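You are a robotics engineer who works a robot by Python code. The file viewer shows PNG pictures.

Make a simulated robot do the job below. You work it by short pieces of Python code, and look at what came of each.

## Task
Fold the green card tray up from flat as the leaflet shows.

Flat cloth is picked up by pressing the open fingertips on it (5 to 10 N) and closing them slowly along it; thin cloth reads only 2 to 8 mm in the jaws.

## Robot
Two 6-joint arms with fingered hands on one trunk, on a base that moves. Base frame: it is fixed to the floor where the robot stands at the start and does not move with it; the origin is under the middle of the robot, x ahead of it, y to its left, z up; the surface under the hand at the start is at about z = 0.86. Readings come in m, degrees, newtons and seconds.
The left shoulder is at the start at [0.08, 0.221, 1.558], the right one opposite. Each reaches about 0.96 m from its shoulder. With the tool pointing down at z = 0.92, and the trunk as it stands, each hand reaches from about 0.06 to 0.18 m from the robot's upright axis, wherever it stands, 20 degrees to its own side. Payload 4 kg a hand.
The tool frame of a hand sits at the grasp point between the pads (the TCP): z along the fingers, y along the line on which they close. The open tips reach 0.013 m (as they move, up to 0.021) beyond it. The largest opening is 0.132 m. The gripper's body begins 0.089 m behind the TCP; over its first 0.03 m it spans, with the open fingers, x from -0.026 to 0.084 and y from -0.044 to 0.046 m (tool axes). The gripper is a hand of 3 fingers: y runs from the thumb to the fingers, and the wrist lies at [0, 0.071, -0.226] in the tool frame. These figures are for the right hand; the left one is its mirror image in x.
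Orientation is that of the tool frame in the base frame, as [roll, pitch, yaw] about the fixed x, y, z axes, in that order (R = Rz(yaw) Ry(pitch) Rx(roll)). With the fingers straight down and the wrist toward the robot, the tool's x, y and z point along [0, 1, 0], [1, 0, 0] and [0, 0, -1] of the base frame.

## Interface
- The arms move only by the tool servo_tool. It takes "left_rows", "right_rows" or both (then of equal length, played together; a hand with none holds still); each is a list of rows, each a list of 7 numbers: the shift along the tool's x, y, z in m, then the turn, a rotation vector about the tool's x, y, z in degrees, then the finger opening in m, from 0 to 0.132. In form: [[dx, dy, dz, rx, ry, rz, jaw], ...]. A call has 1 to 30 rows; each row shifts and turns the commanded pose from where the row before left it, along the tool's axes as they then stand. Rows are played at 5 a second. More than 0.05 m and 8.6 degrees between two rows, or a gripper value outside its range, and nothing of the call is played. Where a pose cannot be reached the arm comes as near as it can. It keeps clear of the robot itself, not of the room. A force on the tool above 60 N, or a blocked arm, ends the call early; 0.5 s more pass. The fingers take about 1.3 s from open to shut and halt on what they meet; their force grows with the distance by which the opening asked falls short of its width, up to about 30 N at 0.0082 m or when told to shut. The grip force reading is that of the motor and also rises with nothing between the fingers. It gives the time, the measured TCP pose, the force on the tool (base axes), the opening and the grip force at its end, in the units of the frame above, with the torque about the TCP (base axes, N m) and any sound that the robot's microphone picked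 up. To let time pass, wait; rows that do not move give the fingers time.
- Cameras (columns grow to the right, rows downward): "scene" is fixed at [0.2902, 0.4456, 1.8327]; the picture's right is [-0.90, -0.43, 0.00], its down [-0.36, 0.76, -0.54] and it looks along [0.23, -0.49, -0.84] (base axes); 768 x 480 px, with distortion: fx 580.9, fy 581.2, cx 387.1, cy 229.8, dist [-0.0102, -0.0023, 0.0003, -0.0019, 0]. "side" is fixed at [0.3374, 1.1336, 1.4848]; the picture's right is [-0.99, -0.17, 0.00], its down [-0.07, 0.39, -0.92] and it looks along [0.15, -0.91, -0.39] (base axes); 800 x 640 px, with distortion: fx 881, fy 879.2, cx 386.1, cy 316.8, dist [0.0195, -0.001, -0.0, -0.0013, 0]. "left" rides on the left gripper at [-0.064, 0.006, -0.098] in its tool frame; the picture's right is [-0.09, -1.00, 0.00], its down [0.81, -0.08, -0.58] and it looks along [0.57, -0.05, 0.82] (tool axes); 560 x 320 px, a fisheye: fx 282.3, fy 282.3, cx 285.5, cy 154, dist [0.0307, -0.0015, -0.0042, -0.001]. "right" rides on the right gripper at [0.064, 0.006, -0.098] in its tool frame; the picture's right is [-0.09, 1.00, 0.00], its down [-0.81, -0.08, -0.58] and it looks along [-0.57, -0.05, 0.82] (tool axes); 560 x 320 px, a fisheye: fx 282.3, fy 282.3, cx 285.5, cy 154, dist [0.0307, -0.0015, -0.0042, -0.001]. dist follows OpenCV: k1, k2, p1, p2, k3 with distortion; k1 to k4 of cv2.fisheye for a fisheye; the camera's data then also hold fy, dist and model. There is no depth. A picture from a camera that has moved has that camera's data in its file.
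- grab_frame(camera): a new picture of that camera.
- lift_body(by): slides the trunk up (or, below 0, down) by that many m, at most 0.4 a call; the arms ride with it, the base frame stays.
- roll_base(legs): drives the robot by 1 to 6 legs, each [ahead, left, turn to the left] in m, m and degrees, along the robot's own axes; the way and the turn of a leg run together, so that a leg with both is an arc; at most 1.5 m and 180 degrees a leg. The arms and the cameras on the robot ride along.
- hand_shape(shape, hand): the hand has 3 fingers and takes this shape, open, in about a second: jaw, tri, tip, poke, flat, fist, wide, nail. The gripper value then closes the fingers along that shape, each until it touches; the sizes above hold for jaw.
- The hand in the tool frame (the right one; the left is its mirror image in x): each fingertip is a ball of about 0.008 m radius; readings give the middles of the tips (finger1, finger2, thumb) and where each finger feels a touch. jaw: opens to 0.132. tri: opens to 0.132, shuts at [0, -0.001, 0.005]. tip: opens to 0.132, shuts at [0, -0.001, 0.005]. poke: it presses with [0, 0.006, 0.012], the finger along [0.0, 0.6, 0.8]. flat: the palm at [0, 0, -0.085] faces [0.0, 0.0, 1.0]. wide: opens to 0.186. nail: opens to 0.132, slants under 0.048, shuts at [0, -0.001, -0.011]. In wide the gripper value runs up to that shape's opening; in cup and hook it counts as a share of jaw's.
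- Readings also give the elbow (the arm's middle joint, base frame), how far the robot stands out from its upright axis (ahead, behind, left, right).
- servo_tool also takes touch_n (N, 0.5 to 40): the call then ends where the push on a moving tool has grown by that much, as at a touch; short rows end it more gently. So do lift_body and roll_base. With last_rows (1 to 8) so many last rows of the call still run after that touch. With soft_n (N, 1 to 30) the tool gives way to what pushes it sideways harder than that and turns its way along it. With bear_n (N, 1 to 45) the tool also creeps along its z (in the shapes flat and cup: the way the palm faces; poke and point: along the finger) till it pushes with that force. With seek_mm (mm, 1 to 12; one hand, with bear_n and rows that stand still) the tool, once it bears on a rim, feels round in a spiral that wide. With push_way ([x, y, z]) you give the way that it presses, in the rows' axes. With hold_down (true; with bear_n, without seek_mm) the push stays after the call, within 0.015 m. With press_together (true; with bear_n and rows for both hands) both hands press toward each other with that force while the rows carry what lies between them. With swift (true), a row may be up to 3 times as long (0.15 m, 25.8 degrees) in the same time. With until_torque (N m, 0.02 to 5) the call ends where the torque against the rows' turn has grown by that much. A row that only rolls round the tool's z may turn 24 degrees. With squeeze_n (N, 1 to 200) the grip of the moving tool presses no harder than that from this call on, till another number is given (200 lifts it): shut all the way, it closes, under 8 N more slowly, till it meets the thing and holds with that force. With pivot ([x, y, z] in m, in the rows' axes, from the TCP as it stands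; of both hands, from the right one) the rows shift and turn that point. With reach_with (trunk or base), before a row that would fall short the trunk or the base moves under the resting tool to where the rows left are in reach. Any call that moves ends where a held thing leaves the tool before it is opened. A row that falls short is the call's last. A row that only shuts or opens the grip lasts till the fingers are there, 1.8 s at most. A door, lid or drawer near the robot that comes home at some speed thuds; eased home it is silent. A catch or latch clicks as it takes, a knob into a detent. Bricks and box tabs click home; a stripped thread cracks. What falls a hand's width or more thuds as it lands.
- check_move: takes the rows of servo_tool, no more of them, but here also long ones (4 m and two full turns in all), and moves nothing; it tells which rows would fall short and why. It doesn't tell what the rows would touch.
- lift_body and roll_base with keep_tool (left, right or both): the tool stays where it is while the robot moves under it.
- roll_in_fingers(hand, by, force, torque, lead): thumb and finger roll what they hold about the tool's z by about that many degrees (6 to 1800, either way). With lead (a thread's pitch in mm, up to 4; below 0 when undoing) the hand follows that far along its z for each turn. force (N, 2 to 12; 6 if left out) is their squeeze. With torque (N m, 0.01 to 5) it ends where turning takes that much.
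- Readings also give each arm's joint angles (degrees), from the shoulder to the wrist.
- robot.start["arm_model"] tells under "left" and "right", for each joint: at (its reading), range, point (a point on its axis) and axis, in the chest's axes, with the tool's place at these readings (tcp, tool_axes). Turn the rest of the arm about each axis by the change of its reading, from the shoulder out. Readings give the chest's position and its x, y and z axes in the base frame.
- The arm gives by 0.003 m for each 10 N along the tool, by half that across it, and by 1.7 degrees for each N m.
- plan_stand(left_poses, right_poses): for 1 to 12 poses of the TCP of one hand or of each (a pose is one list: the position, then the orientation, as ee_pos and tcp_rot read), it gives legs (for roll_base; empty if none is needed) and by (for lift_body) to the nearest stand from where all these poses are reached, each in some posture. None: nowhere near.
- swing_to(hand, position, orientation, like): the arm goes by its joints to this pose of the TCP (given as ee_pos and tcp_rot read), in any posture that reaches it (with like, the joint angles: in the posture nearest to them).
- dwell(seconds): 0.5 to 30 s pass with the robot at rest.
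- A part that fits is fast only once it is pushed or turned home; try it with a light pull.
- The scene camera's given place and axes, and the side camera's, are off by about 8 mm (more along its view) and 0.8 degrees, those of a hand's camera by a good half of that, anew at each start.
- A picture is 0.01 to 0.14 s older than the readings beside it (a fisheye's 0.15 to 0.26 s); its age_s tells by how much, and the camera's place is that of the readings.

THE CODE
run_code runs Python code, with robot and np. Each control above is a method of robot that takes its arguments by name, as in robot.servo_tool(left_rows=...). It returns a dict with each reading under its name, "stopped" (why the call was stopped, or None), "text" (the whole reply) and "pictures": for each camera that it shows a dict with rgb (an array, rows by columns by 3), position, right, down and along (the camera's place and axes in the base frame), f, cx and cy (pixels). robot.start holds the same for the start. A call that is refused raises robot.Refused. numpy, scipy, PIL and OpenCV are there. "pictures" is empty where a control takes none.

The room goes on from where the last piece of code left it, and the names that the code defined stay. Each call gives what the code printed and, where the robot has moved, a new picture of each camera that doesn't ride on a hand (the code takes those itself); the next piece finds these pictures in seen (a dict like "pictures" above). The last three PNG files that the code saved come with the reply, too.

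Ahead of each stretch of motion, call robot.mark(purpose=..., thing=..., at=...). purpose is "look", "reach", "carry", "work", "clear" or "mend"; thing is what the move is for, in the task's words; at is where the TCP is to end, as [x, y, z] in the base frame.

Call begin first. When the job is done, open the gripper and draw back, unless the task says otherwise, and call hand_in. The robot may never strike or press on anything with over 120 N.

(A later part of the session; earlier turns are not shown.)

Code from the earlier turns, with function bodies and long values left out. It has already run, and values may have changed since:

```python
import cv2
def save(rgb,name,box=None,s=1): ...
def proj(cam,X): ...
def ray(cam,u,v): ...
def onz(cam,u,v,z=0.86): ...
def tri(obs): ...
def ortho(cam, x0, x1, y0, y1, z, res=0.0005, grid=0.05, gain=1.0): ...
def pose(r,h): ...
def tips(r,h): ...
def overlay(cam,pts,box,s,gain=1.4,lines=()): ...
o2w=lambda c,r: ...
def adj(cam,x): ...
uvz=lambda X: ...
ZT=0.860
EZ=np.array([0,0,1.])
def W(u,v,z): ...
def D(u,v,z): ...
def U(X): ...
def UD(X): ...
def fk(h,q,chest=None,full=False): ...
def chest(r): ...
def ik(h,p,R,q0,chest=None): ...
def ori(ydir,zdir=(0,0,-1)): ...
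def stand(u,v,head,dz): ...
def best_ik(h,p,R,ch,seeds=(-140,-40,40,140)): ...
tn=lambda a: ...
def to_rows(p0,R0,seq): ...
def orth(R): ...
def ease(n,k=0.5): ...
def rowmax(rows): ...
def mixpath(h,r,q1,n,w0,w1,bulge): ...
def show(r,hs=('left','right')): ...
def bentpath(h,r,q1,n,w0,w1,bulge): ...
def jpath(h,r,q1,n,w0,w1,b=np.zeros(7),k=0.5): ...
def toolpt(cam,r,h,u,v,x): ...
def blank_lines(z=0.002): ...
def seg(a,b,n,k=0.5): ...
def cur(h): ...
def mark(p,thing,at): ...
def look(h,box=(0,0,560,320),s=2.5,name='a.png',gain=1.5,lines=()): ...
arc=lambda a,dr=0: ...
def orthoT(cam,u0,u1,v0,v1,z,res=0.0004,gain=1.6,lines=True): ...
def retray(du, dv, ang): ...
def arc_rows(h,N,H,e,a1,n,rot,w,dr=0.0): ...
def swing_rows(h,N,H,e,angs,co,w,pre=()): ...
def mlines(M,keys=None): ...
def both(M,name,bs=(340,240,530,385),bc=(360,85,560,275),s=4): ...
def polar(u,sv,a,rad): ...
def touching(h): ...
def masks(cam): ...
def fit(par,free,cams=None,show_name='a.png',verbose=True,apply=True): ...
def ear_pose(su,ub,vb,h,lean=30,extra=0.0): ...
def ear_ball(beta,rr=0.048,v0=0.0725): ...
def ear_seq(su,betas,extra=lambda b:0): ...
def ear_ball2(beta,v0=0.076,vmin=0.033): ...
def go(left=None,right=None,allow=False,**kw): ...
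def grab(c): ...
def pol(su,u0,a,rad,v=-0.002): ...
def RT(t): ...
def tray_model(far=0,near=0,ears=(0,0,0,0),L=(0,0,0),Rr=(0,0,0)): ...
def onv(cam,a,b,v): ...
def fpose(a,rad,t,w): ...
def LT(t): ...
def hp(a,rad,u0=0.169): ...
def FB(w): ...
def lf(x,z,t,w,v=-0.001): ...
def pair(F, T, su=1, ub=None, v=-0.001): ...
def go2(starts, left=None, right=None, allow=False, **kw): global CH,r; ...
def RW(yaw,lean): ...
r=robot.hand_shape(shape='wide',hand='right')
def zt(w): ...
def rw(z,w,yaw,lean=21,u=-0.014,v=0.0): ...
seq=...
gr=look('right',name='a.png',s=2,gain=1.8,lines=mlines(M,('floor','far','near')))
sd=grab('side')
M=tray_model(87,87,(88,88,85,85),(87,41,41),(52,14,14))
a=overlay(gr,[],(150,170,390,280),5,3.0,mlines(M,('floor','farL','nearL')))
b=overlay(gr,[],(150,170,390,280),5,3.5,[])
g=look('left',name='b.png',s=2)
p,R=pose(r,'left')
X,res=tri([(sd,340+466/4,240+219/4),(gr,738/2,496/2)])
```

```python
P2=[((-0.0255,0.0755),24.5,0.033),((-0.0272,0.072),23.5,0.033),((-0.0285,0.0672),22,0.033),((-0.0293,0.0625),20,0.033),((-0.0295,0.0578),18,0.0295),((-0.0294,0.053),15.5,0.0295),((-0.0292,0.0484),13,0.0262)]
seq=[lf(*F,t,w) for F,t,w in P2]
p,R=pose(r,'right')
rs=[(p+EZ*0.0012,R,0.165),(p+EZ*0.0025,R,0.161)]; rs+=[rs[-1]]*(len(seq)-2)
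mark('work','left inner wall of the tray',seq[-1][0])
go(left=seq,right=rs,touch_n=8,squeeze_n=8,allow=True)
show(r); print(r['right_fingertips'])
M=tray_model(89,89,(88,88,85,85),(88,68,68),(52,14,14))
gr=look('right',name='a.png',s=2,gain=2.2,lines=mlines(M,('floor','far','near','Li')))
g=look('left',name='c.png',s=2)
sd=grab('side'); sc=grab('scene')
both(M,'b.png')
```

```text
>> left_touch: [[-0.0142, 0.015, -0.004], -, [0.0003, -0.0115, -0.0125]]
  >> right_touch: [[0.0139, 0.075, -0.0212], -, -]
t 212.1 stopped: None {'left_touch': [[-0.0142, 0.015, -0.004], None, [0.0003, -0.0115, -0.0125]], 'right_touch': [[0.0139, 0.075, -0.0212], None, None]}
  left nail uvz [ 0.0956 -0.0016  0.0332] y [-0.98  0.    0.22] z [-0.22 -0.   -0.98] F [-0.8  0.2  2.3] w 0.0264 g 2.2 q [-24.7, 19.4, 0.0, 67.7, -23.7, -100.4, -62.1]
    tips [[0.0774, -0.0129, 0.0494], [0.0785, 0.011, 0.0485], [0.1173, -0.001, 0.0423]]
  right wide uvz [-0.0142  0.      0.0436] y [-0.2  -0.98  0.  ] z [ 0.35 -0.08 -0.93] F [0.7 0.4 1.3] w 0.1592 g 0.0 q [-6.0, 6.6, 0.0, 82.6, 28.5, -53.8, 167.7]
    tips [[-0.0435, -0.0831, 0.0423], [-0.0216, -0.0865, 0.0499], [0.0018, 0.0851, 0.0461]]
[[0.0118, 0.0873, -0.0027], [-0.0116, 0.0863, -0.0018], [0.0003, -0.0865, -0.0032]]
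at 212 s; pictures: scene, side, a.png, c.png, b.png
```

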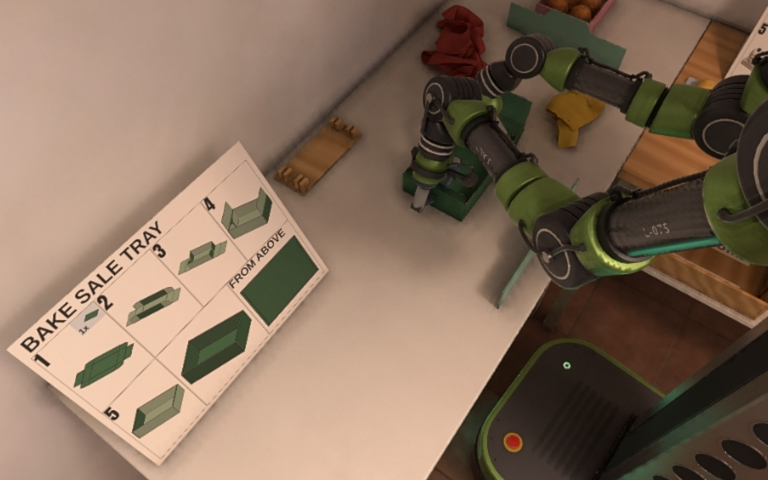

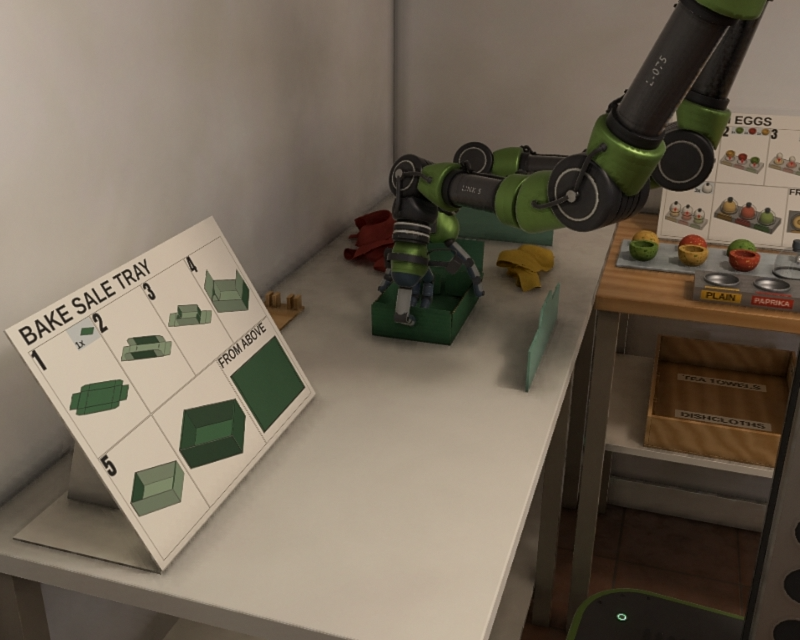

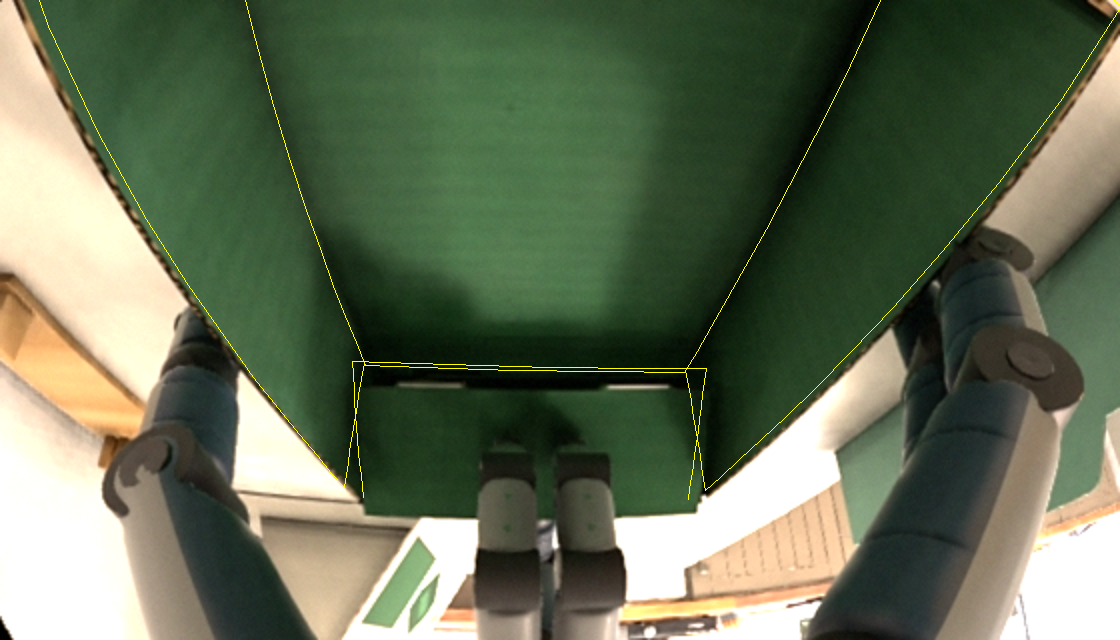

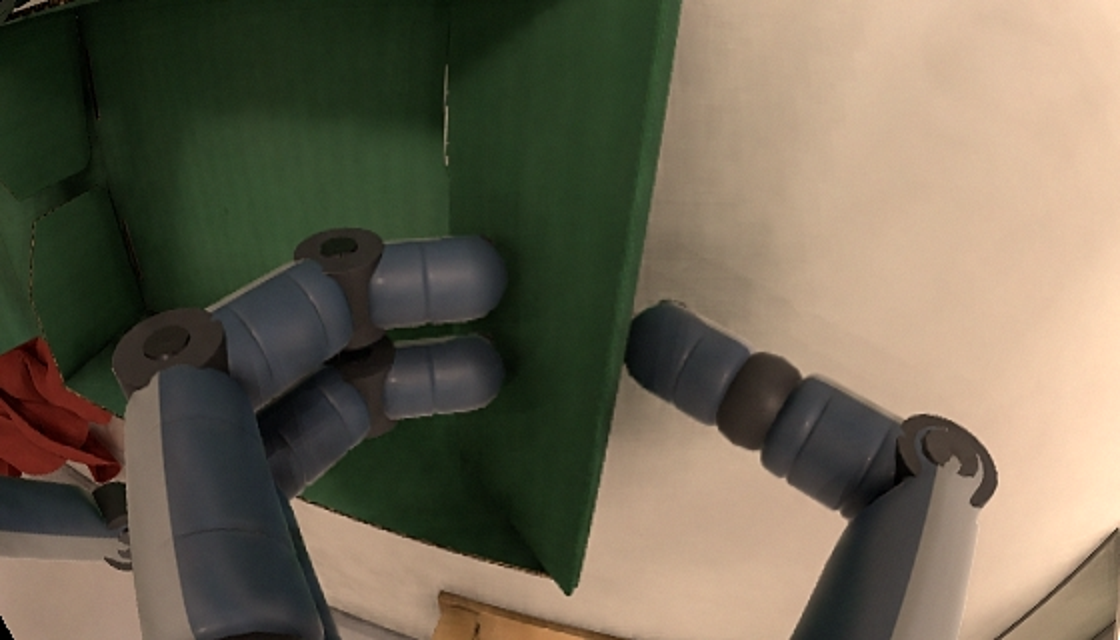

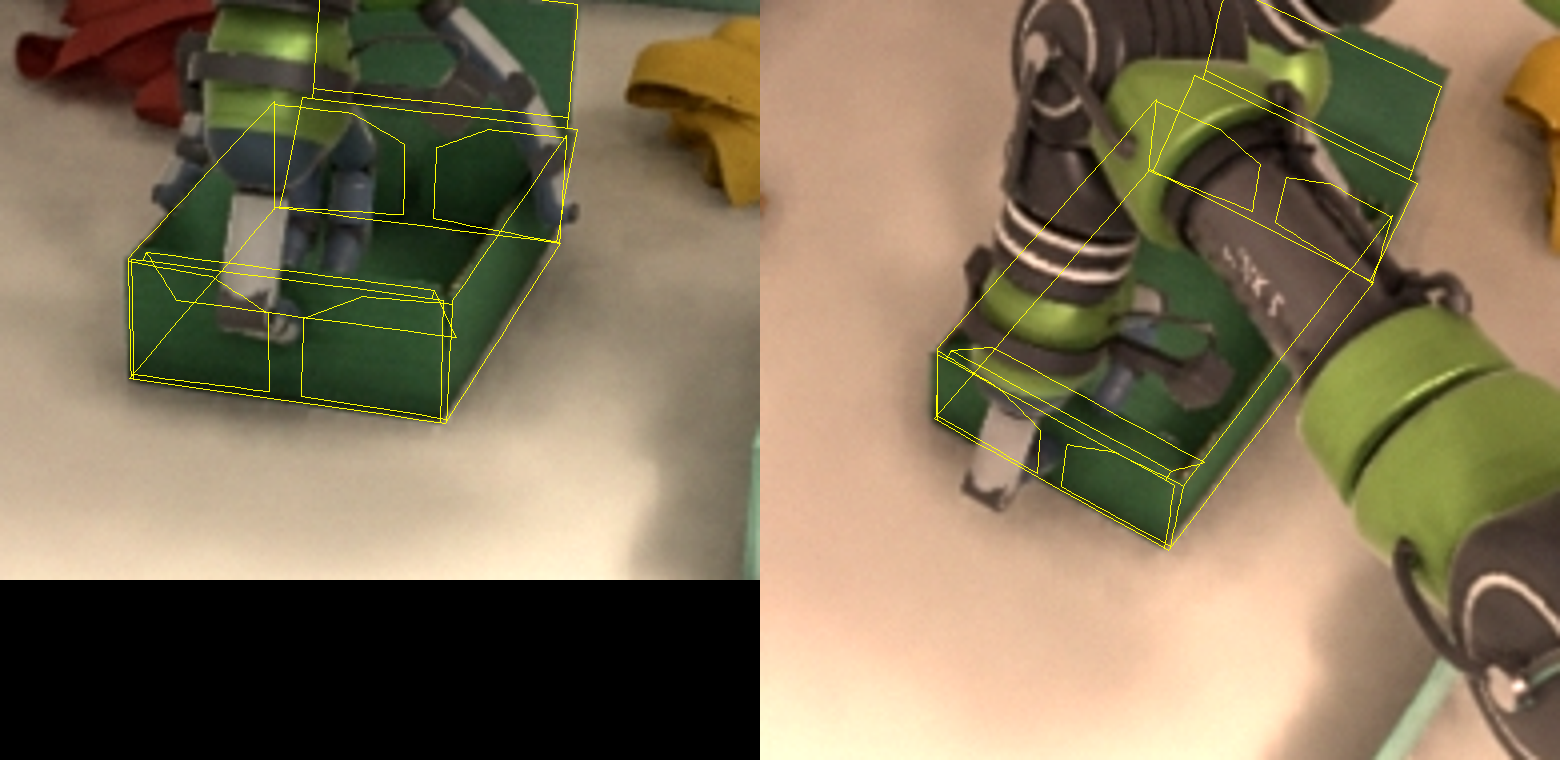

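```python
P3=[((-0.0283,0.0435),10,0.0231),((-0.026,0.038),7,0.020),((-0.0232,0.033),4,0.0169),((-0.0197,0.029),2,0.0135),((-0.0165,0.0265),1,0.0102),((-0.0145,0.0255),0.5,0.007)]
seq=[lf(*F,t,w) for F,t,w in P3]; seq+=[seq[-1]]
mark('work','left inner wall of the tray',seq[-1][0])
go(left=seq,touch_n=12,squeeze_n=12,allow=True)
show(r); print(r['text'])
M=tray_model(90,90,(88,88,85,85),(90,90,90),(52,14,14))
gr=look('right',box=(150,150,390,280),name='a.png',s=5,gain=3)
g=look('left',name='c.png',s=2)
sd=grab('side'); sc=grab('scene')
both(M,'b.png')
```

```text
>> left_touch: [[-0.0142, 0.0063, -0.0083], [0.0092, 0.0065, -0.0084], [0.0, -0.004, -0.0152]]
  >> right_touch: [[0.0137, 0.0755, -0.0204], -, [0.0014, -0.0706, -0.0163]]
t 214.4 stopped: None {'left_touch': [[-0.0142, 0.0063, -0.0083], [0.0092, 0.0065, -0.0084], [0.0, -0.004, -0.0152]], 'right_touch': [[0.0137, 0.0755, -0.0204], None, [0.0014, -0.0706, -0.0163]]}
  left nail uvz [ 0.1027 -0.0001  0.0159] y [-1.   -0.    0.02] z [-0.02 -0.   -1.  ] F [ 0.3 -1.3  4.7] w 0.0112 g 12.0 q [-28.6, 24.9, 0.0, 54.8, -32.7, -101.5, -57.1]
    tips [[0.0915, -0.0123, 0.0282], [0.0907, 0.0118, 0.0279], [0.1143, -0.0004, 0.0312]]
  right wide uvz [-0.0141 -0.0001  0.0437] y [-0.2  -0.98  0.  ] z [ 0.35 -0.08 -0.93] F [ 0.1 -1.3  0.4] w 0.159 g 0.2 q [-6.0, 6.6, 0.0, 82.6, 28.5, -53.8, 167.8]
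    tips [[-0.0434, -0.0819, 0.0423], [-0.0215, -0.0866, 0.05], [0.0018, 0.085, 0.0462]]
time_s: 214.4
left_ee_pos: [0.5172, -0.2146, 0.8759]
left_tcp_rot: [179.1, 0.0, -9.6]
left_contact_force: [-1.2, 0.5, 4.7]
left_moment: [-0.04, -0.02, 0.05]
left_width: 0.0112
left_finger_force: 12.0
left_shape: nail
left_fingertips: [[-0.0121, 0.0115, -0.0121], [0.012, 0.0122, -0.0118], [-0.0003, -0.0113, -0.0155]]
left_touch: [[-0.0142, 0.0063, -0.0083], [0.0092, 0.0065, -0.0084], [0.0, -0.004, -0.0152]]
left_joint angles: [-28.6, 24.9, 0.0, 54.8, -32.7, -101.5, -57.1]
left_elbow: [0.2627, -0.0535, 1.2016]
right_ee_pos: [0.4982, -0.3299, 0.9037]
right_tcp_rot: [179.7, 21.1, -87.9]
right_contact_force: [-1.3, 0.3, 0.4]
right_moment: [0.0, 0.05, -0.02]
right_width: 0.159
right_finger_force: 0.2
right_shape: wide
right_fingertips: [[0.0121, 0.086, -0.0027], [-0.0116, 0.0863, -0.0018], [0.0003, -0.0865, -0.0032]]
right_touch: [[0.0137, 0.0755, -0.0204], -, [0.0014, -0.0706, -0.0163]]
right_joint angles: [-6.0, 6.6, 0.0, 82.6, 28.5, -53.8, 167.8]
right_elbow: [0.0919, -0.3635, 1.1579]
left joints allow a turn about the tool's z of: [110.0, -230.0]
trunk travel left (down, up): [-0.779, 0.061]
robot x, y, heading: [-0.0118, -0.1242, -14.1]
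stands out: [0.643, 0.29, 0.318, 0.3]
chest position: [-0.0093, -0.1209, 1.5263]
chest axes: [[0.9696, -0.2447, -0.0019], [0.2447, 0.9696, 0.0004], [0.0017, -0.0008, 1.0]]
at 215 s; pictures: scene, side, a.png, c.png, b.png
```

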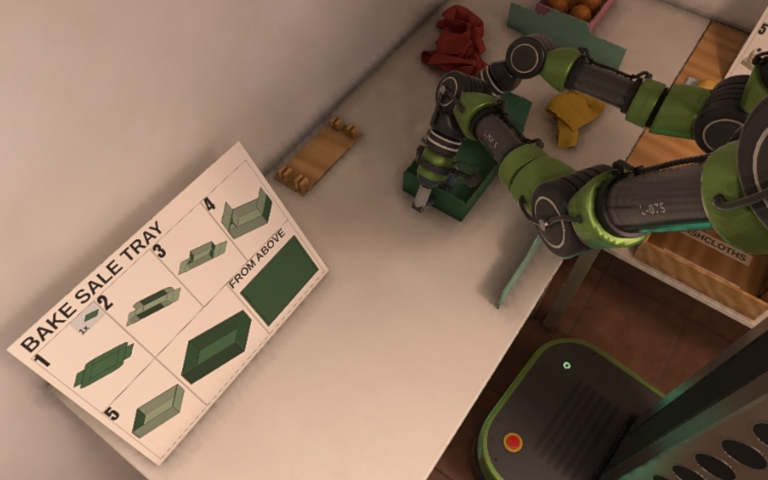

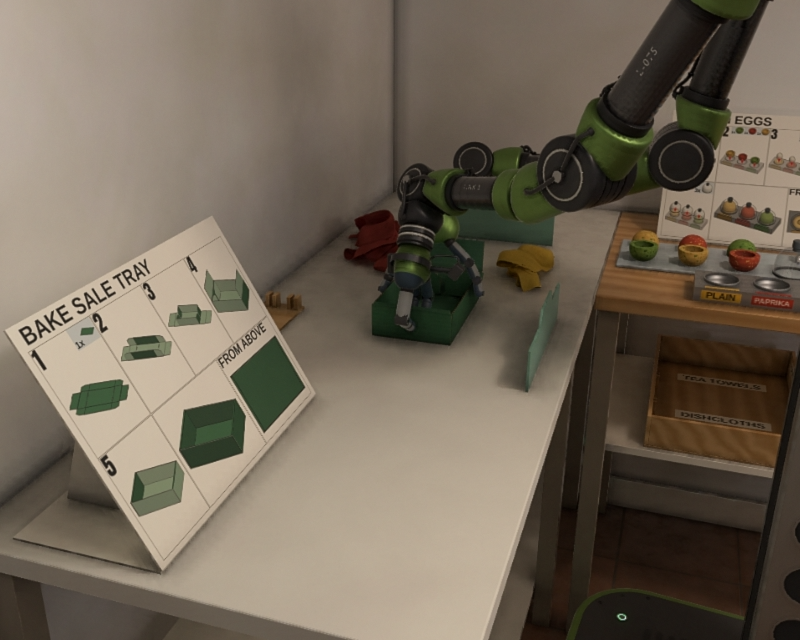

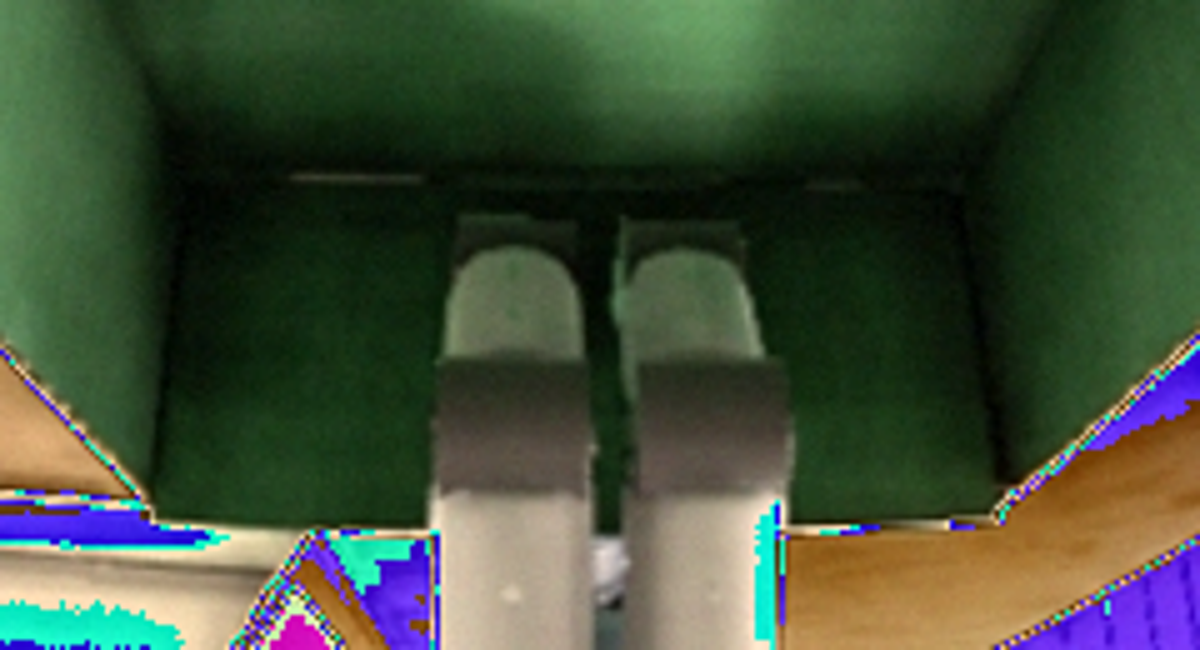

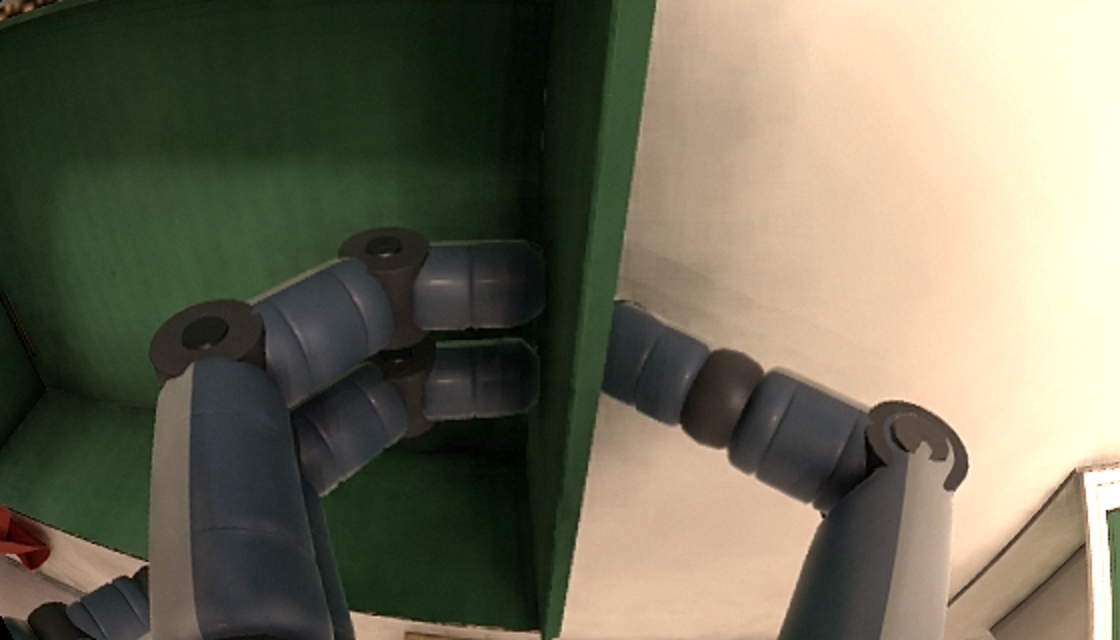

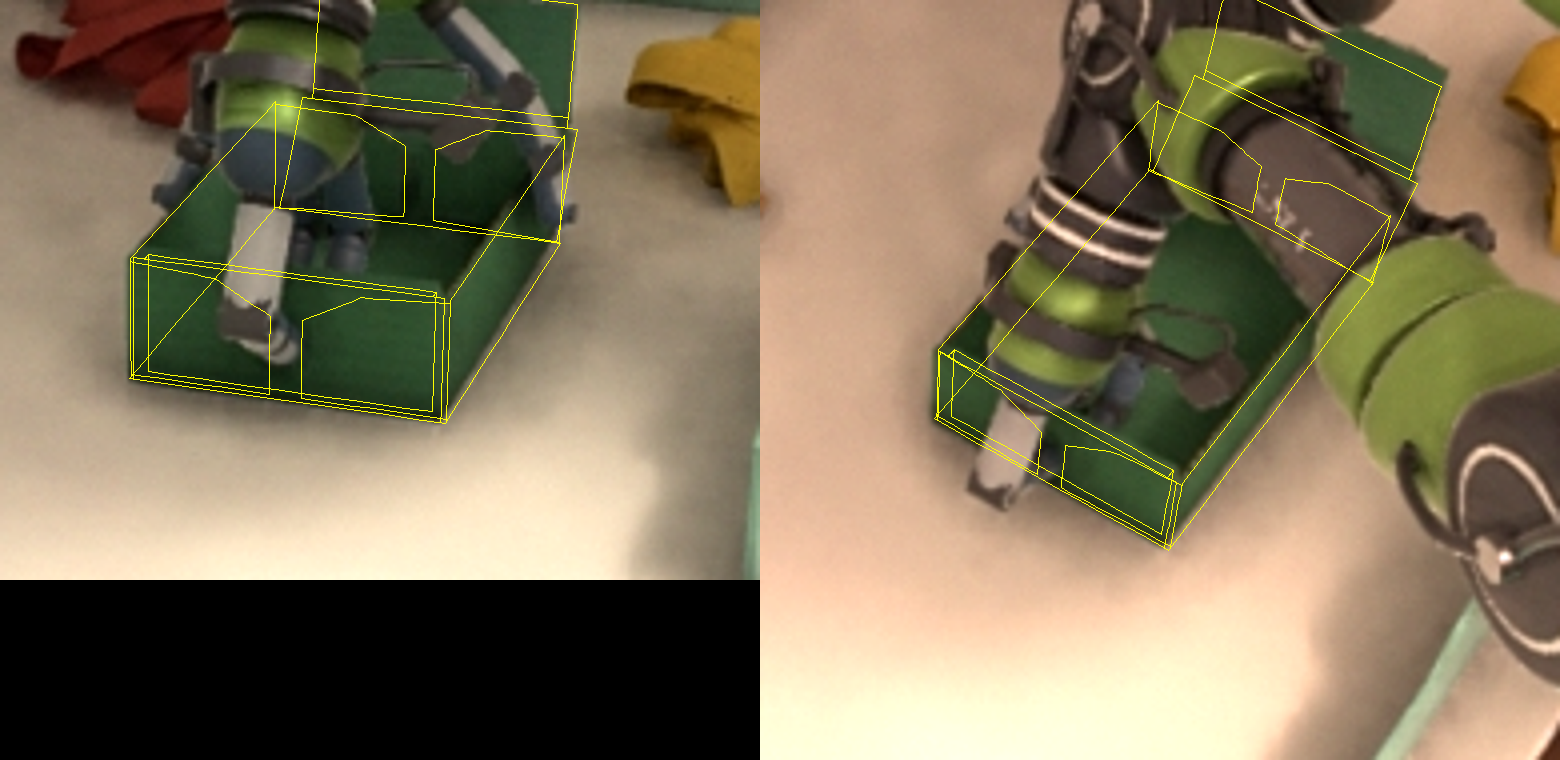

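```python
def crop(c,box,s,gam=0.5,gain=1.0):
    a=np.asarray(c['rgb']).astype(np.float32)[box[1]:box[3],box[0]:box[2]]/255
    a=np.clip(gain*a**gam,0,1); return (cv2.resize(a,None,fx=s,fy=s,interpolation=cv2.INTER_CUBIC).clip(0,1)*255).astype(np.uint8)
save(crop(g,(230,0,350,130),7,0.55,1.5),'a.png')
save(crop(gr,(170,165,370,215),7,0.55,1.8),'b.png')
for px in ((150+292/5,150+178/5),(150+425/5,150+180/5),(150+808/5,150+186/5),(150+865/5,150+186/5)): print(U(onz(gr,*px,ZT+0.002)))
for px in ((545/2,88/2),(543/2,143/2)): print(U(onz(g,*px,ZT+0.002)))
```

```text
[0.1092 0.0471 0.002 ]
[0.1084 0.0238 0.002 ]
[ 0.108  -0.0431  0.002 ]
[ 0.1079 -0.0535  0.002 ]
[ 0.0976 -0.0414  0.002 ]
[ 0.0981 -0.0295  0.002 ]
at 215 s; pictures: a.png, b.png
```

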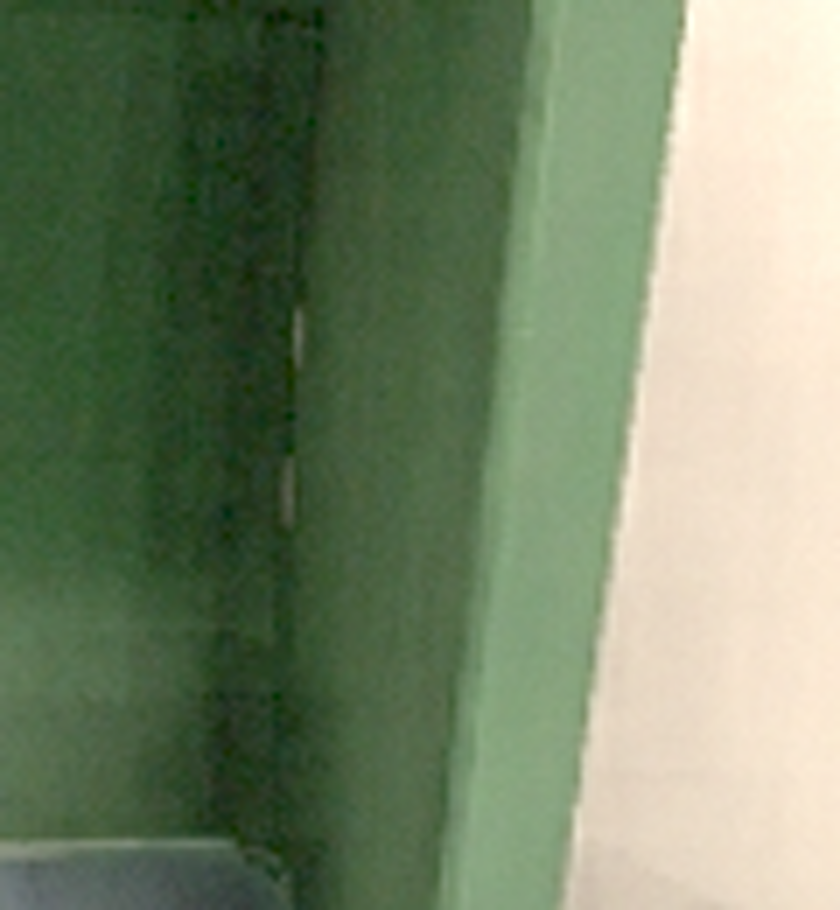

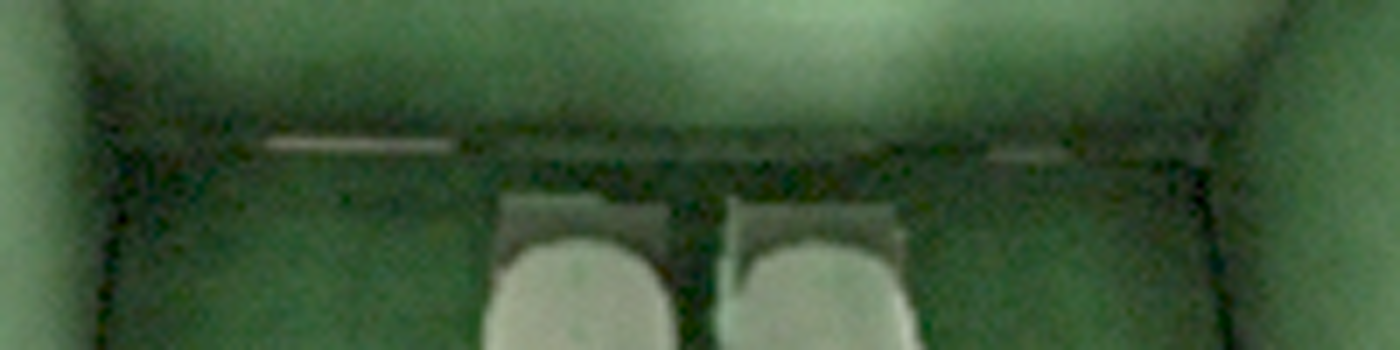

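```python
for z in (0.002,0.004,0.006,0.008):
    print(z,U(onz(g,545/2,88/2,ZT+z)),U(onz(gr,150+808/5,150+186/5,ZT+z)),U(onz(gr,150+425/5,150+180/5,ZT+z)))
# strip edges in the left camera, top of the wall in the right camera
for z in (0.056,0.058,0.060,0.062,0.064):
    print(z,'inner edge',U(onz(g,230+455/7,700/7,ZT+z)),'light band',U(onz(g,230+478/7,700/7,ZT+z)),'outer edge',U(onz(g,230+592/7,700/7,ZT+z)),'right cam top',U(onz(gr,150+850/5,150+524/5,ZT+z)))
print(U(g['position']),U(gr['position']))
print('long wall top in right cam', onv(gr,150+1000/5,150+497/5,-0.072), onv(gr,150+148/5,150+497/5,0.072))
```

```text
0.002 [ 0.0976 -0.0414  0.002 ] [ 0.108  -0.0431  0.002 ] [0.1084 0.0238 0.002 ]
0.004 [ 0.0977 -0.0418  0.004 ] [ 0.1042 -0.0422  0.004 ] [0.1045 0.0235 0.004 ]
0.006 [ 0.0978 -0.0423  0.006 ] [ 0.1003 -0.0413  0.006 ] [0.1007 0.0233 0.006 ]
0.008 [ 0.0979 -0.0428  0.008 ] [ 0.0964 -0.0403  0.008 ] [0.0968 0.023  0.008 ]
0.056 inner edge [ 0.106  -0.0413  0.056 ] light band [ 0.1067 -0.0414  0.056 ] outer edge [ 0.1105 -0.0418  0.056 ] right cam top [ 0.1364 -0.052   0.056 ]
0.058 inner edge [ 0.1059 -0.0422  0.058 ] light band [ 0.1066 -0.0422  0.058 ] outer edge [ 0.1102 -0.0426  0.058 ] right cam top [ 0.128  -0.0499  0.058 ]
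0.06 inner edge [ 0.1057 -0.0431  0.06  ] light band [ 0.1065 -0.0431  0.06  ] outer edge [ 0.11   -0.0435  0.06  ] right cam top [ 0.1196 -0.0478  0.06  ]
0.062 inner edge [ 0.1056 -0.0439  0.062 ] light band [ 0.1063 -0.044   0.062 ] outer edge [ 0.1097 -0.0444  0.062 ] right cam top [ 0.1112 -0.0457  0.062 ]
0.064 inner edge [ 0.1055 -0.0448  0.064 ] light band [ 0.1062 -0.0449  0.064 ] outer edge [ 0.1094 -0.0453  0.064 ] right cam top [ 0.1027 -0.0436  0.064 ]
[ 0.1023 -0.0681  0.1162] [-0.1091  0.0092  0.1143]
long wall top in right cam [ 0.112  -0.072   0.0585] [0.1336 0.072  0.0535]
at 215 s; pictures: none, as the robot has not moved
```

```python
p,R=pose(r,'left')
seq=[(p-EZ*d,R,0.003) for d in (0.0015,0.003,0.005,0.007,0.009,0.009)]
mark('work','left inner wall of the tray',seq[-1][0])
go(left=seq,touch_n=25,squeeze_n=15,allow=True)
show(r); print(r['left_fingertips'])
gr=grab('right'); g=grab('left')
save(crop(g,(150,0,400,320),3.5,0.55,1.4),'a.png')
save(crop(gr,(160,165,380,275),6,0.55,1.6),'b.png')
```

```text
>> left_touch: [[-0.0134, 0.0035, -0.0115], [0.011, 0.0035, -0.0125], [0.0005, -0.0028, -0.0144]]
  >> right_touch: [-, -, [0.001, -0.0714, -0.0163]]
t 216.0 stopped: None {'left_touch': [[-0.0134, 0.0035, -0.0115], [0.011, 0.0035, -0.0125], [0.0005, -0.0028, -0.0144]], 'right_touch': [None, None, [0.001, -0.0714, -0.0163]]}
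  left nail uvz [ 0.1039 -0.0011  0.0105] y [-1.   -0.    0.02] z [-0.02  0.   -1.  ] F [ 3.3 -1.3 13.8] w 0.0084 g 14.5 q [-28.5, 25.4, 0.0, 52.9, -32.6, -100.2, -56.3]
    tips [[0.0952, -0.0138, 0.0241], [0.0956, 0.0111, 0.023], [0.1134, -0.0005, 0.0244]]
  right wide uvz [-0.014  -0.0003  0.0438] y [-0.2  -0.98  0.  ] z [ 0.35 -0.08 -0.93] F [-0.3  0.4  0.7] w 0.159 g 0.0 q [-6.0, 6.7, 0.0, 82.4, 28.6, -53.7, 167.7]
    tips [[-0.044, -0.0832, 0.0417], [-0.0214, -0.0869, 0.0499], [0.0021, 0.0847, 0.0464]]
[[-0.0126, 0.009, -0.0135], [0.0123, 0.0084, -0.0123], [0.0006, -0.0093, -0.0141]]
at 216 s; pictures: scene, side, a.png, b.png
```

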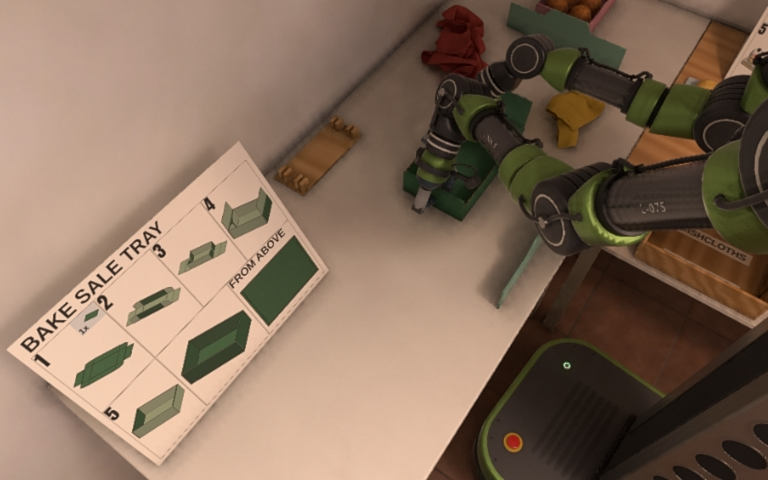

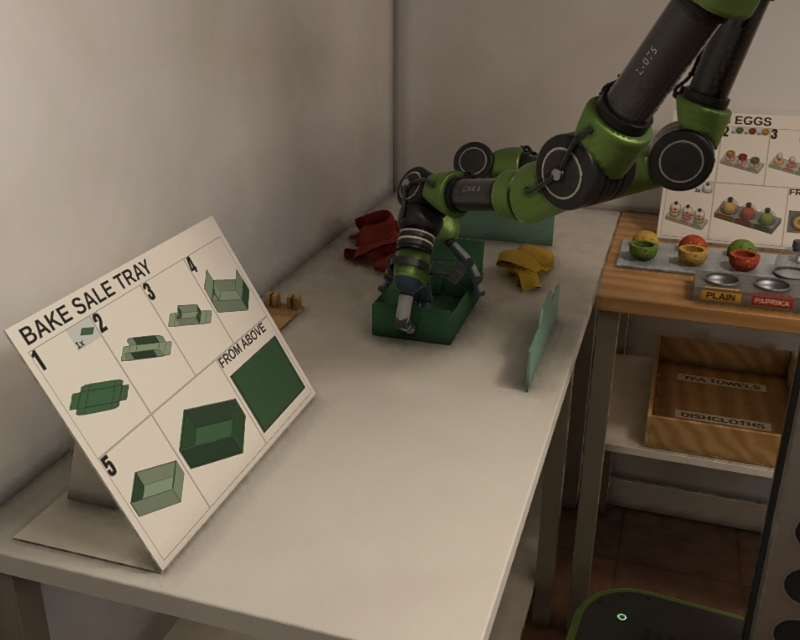

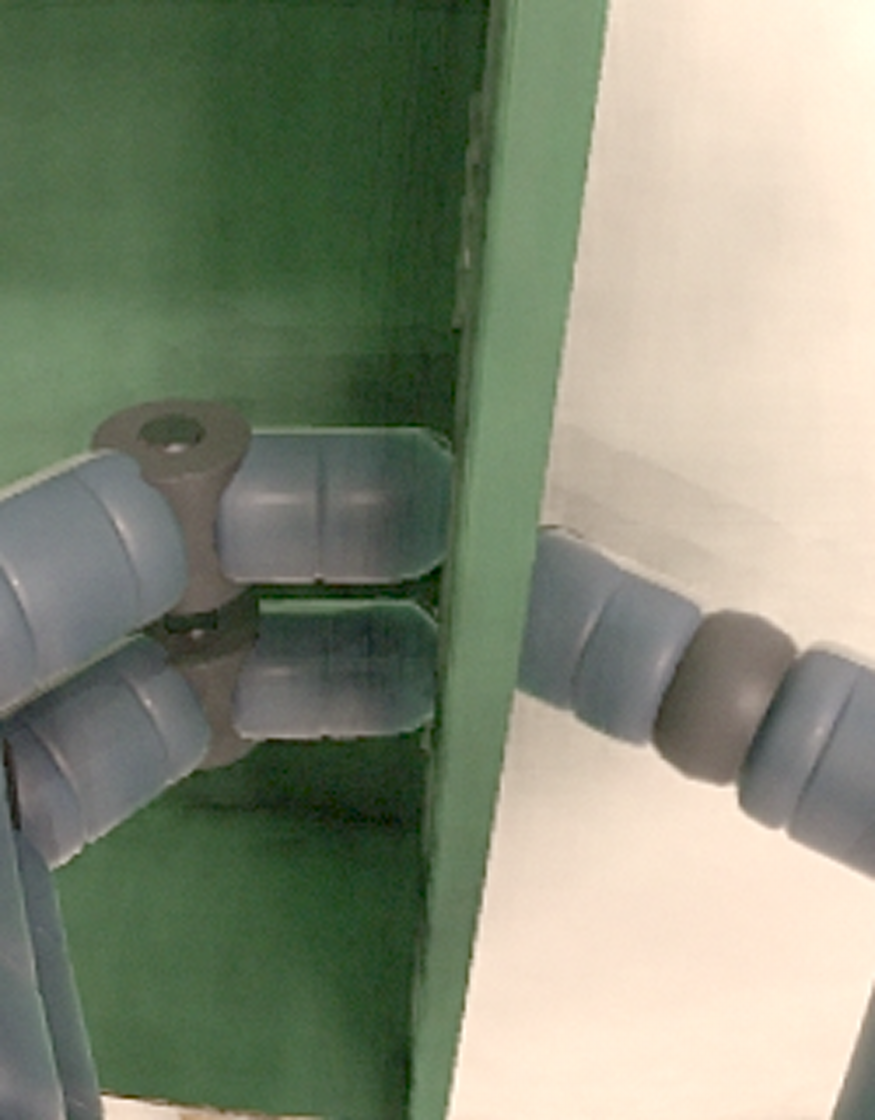

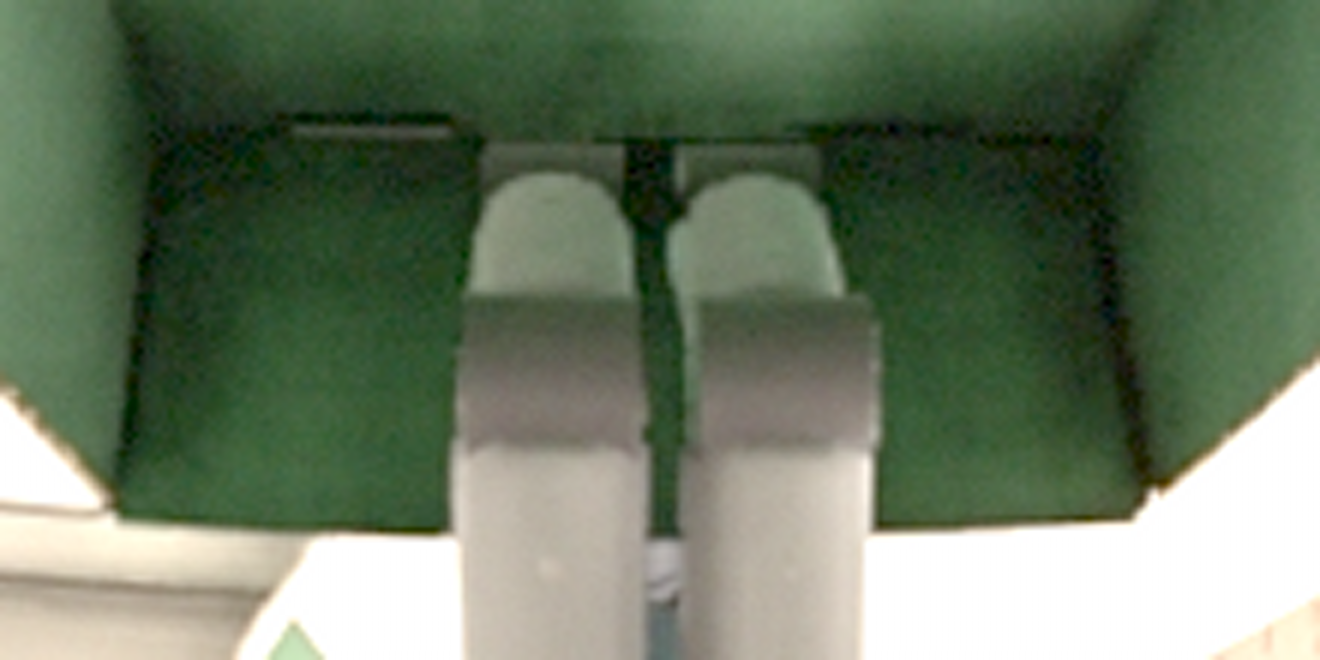

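```python
save(crop(g,(262,0,332,110),10,0.6,1.5),'a.png')
save(crop(gr,(195,175,345,200),9,0.55,2.2),'b.png')
for nm,px,z in (('tab',(150+465/3.5,250/3.5),0.004),('slot edge',(150+455/3.5,300/3.5),0.002),('inner top',(150+482/3.5,250/3.5),0.061),('outer top',(150+575/3.5,250/3.5),0.060)):
    print(nm,U(onz(g,*px,ZT+z)))
print(U(g['position']))
for u_ in (0.099,0.102):
    for nm,px in (('white',(160+370/6,165+130/6)),('dark',(160+370/6,165+117/6)),('top',(160+370/6,165+529/6))):
        d=UD(ray(gr,*px)); o=U(gr['position']); print(u_,nm,o+d*(u_-o[0])/d[0])
```

```text
tab [ 0.1012 -0.0322  0.004 ]
slot edge [ 0.1007 -0.0253  0.002 ]
inner top [ 0.1019 -0.0514  0.061 ]
outer top [ 0.1067 -0.0516  0.06  ]
[ 0.1009 -0.0674  0.109 ]
0.099 white [0.099  0.0339 0.0082]
0.099 dark [0.099  0.0341 0.0062]
0.099 top [0.099  0.0307 0.0637]
0.102 white [0.102  0.0343 0.0066]
0.102 dark [0.102  0.0345 0.0046]
0.102 top [0.102 0.031 0.063]
at 216 s; pictures: a.png, b.png
```

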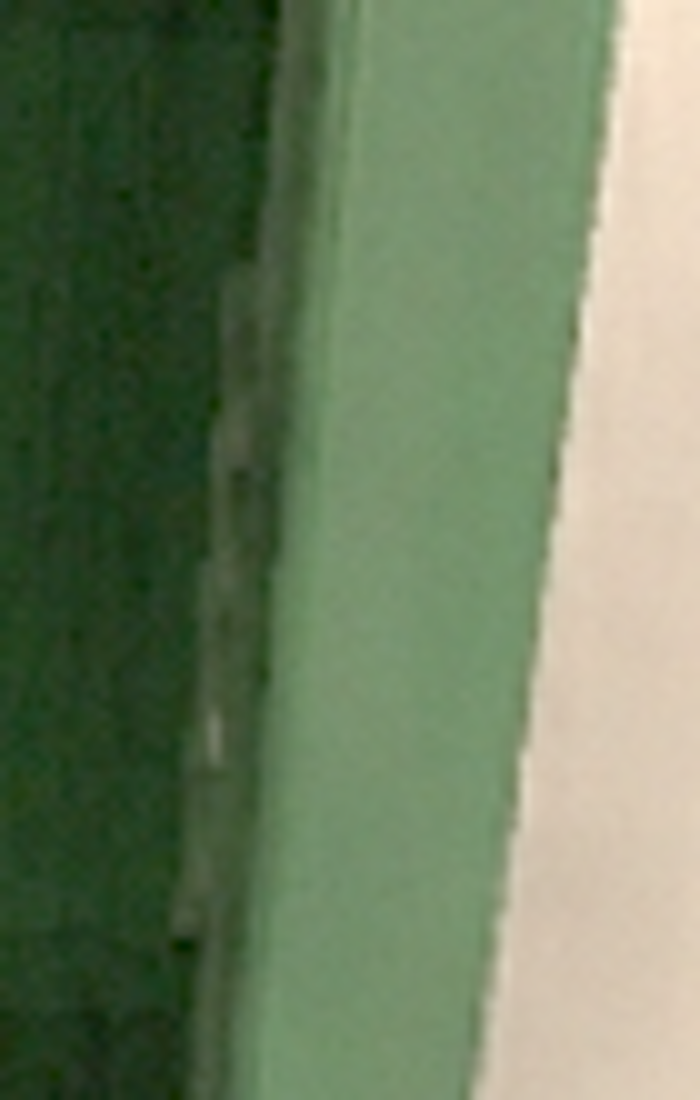

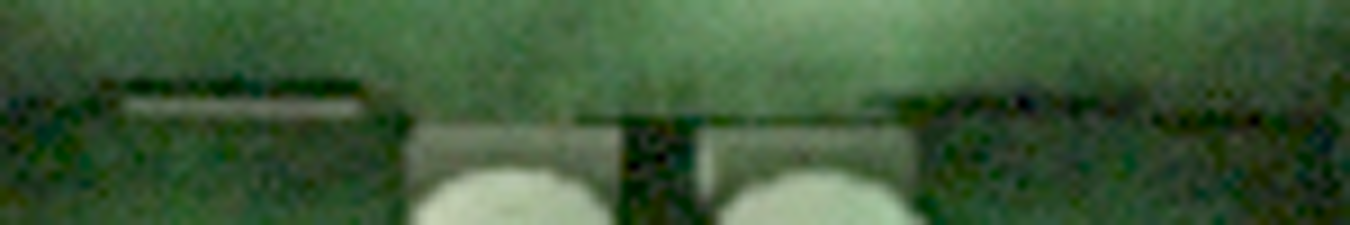

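```python
p,R=pose(r,'left')
seq=[(p-EZ*d,R,0.0) for d in (0.001,0.003,0.005,0.007,0.009,0.011,0.011)]
mark('work','left inner wall of the tray',seq[-1][0])
go(left=seq,touch_n=25,squeeze_n=22,allow=True)
show(r); print(r['left_fingertips'])
gr=grab('right'); g=grab('left')
save(crop(g,(150,0,400,320),3.5,0.55,1.4),'a.png')
save(crop(gr,(160,165,380,275),6,0.55,1.6),'b.png')
```

```text
>> left_touch: [[-0.0137, 0.0041, -0.0088], [0.0095, 0.003, -0.0102], [-0.0001, -0.0025, -0.0179]]
t 217.6 stopped: None {'left_touch': [[-0.0137, 0.0041, -0.0088], [0.0095, 0.003, -0.0102], [-0.0001, -0.0025, -0.0179]]}
  left nail uvz [ 0.1042 -0.0003  0.0041] y [-1.   -0.    0.02] z [-0.02  0.01 -1.  ] F [ 7.8 -4.2 27.6] w 0.0107 g 21.9 q [-28.4, 26.1, 0.0, 50.7, -32.3, -98.7, -55.4]
    tips [[0.0944, -0.0122, 0.0181], [0.0944, 0.0119, 0.0195], [0.113, -0.0005, 0.022]]
  right wide uvz [-0.0127  0.0013  0.0442] y [-0.2  -0.98  0.  ] z [ 0.35 -0.07 -0.93] F [0.4 0.5 0.3] w 0.1591 g 0.1 q [-6.0, 6.9, 0.0, 82.0, 28.7, -53.5, 167.6]
    tips [[-0.0426, -0.0816, 0.0421], [-0.02, -0.0853, 0.0503], [0.0032, 0.0864, 0.0468]]
[[-0.0119, 0.0101, -0.0138], [0.0122, 0.0102, -0.0151], [-0.0002, -0.0084, -0.0181]]
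at 218 s; pictures: scene, side, a.png, b.png
```

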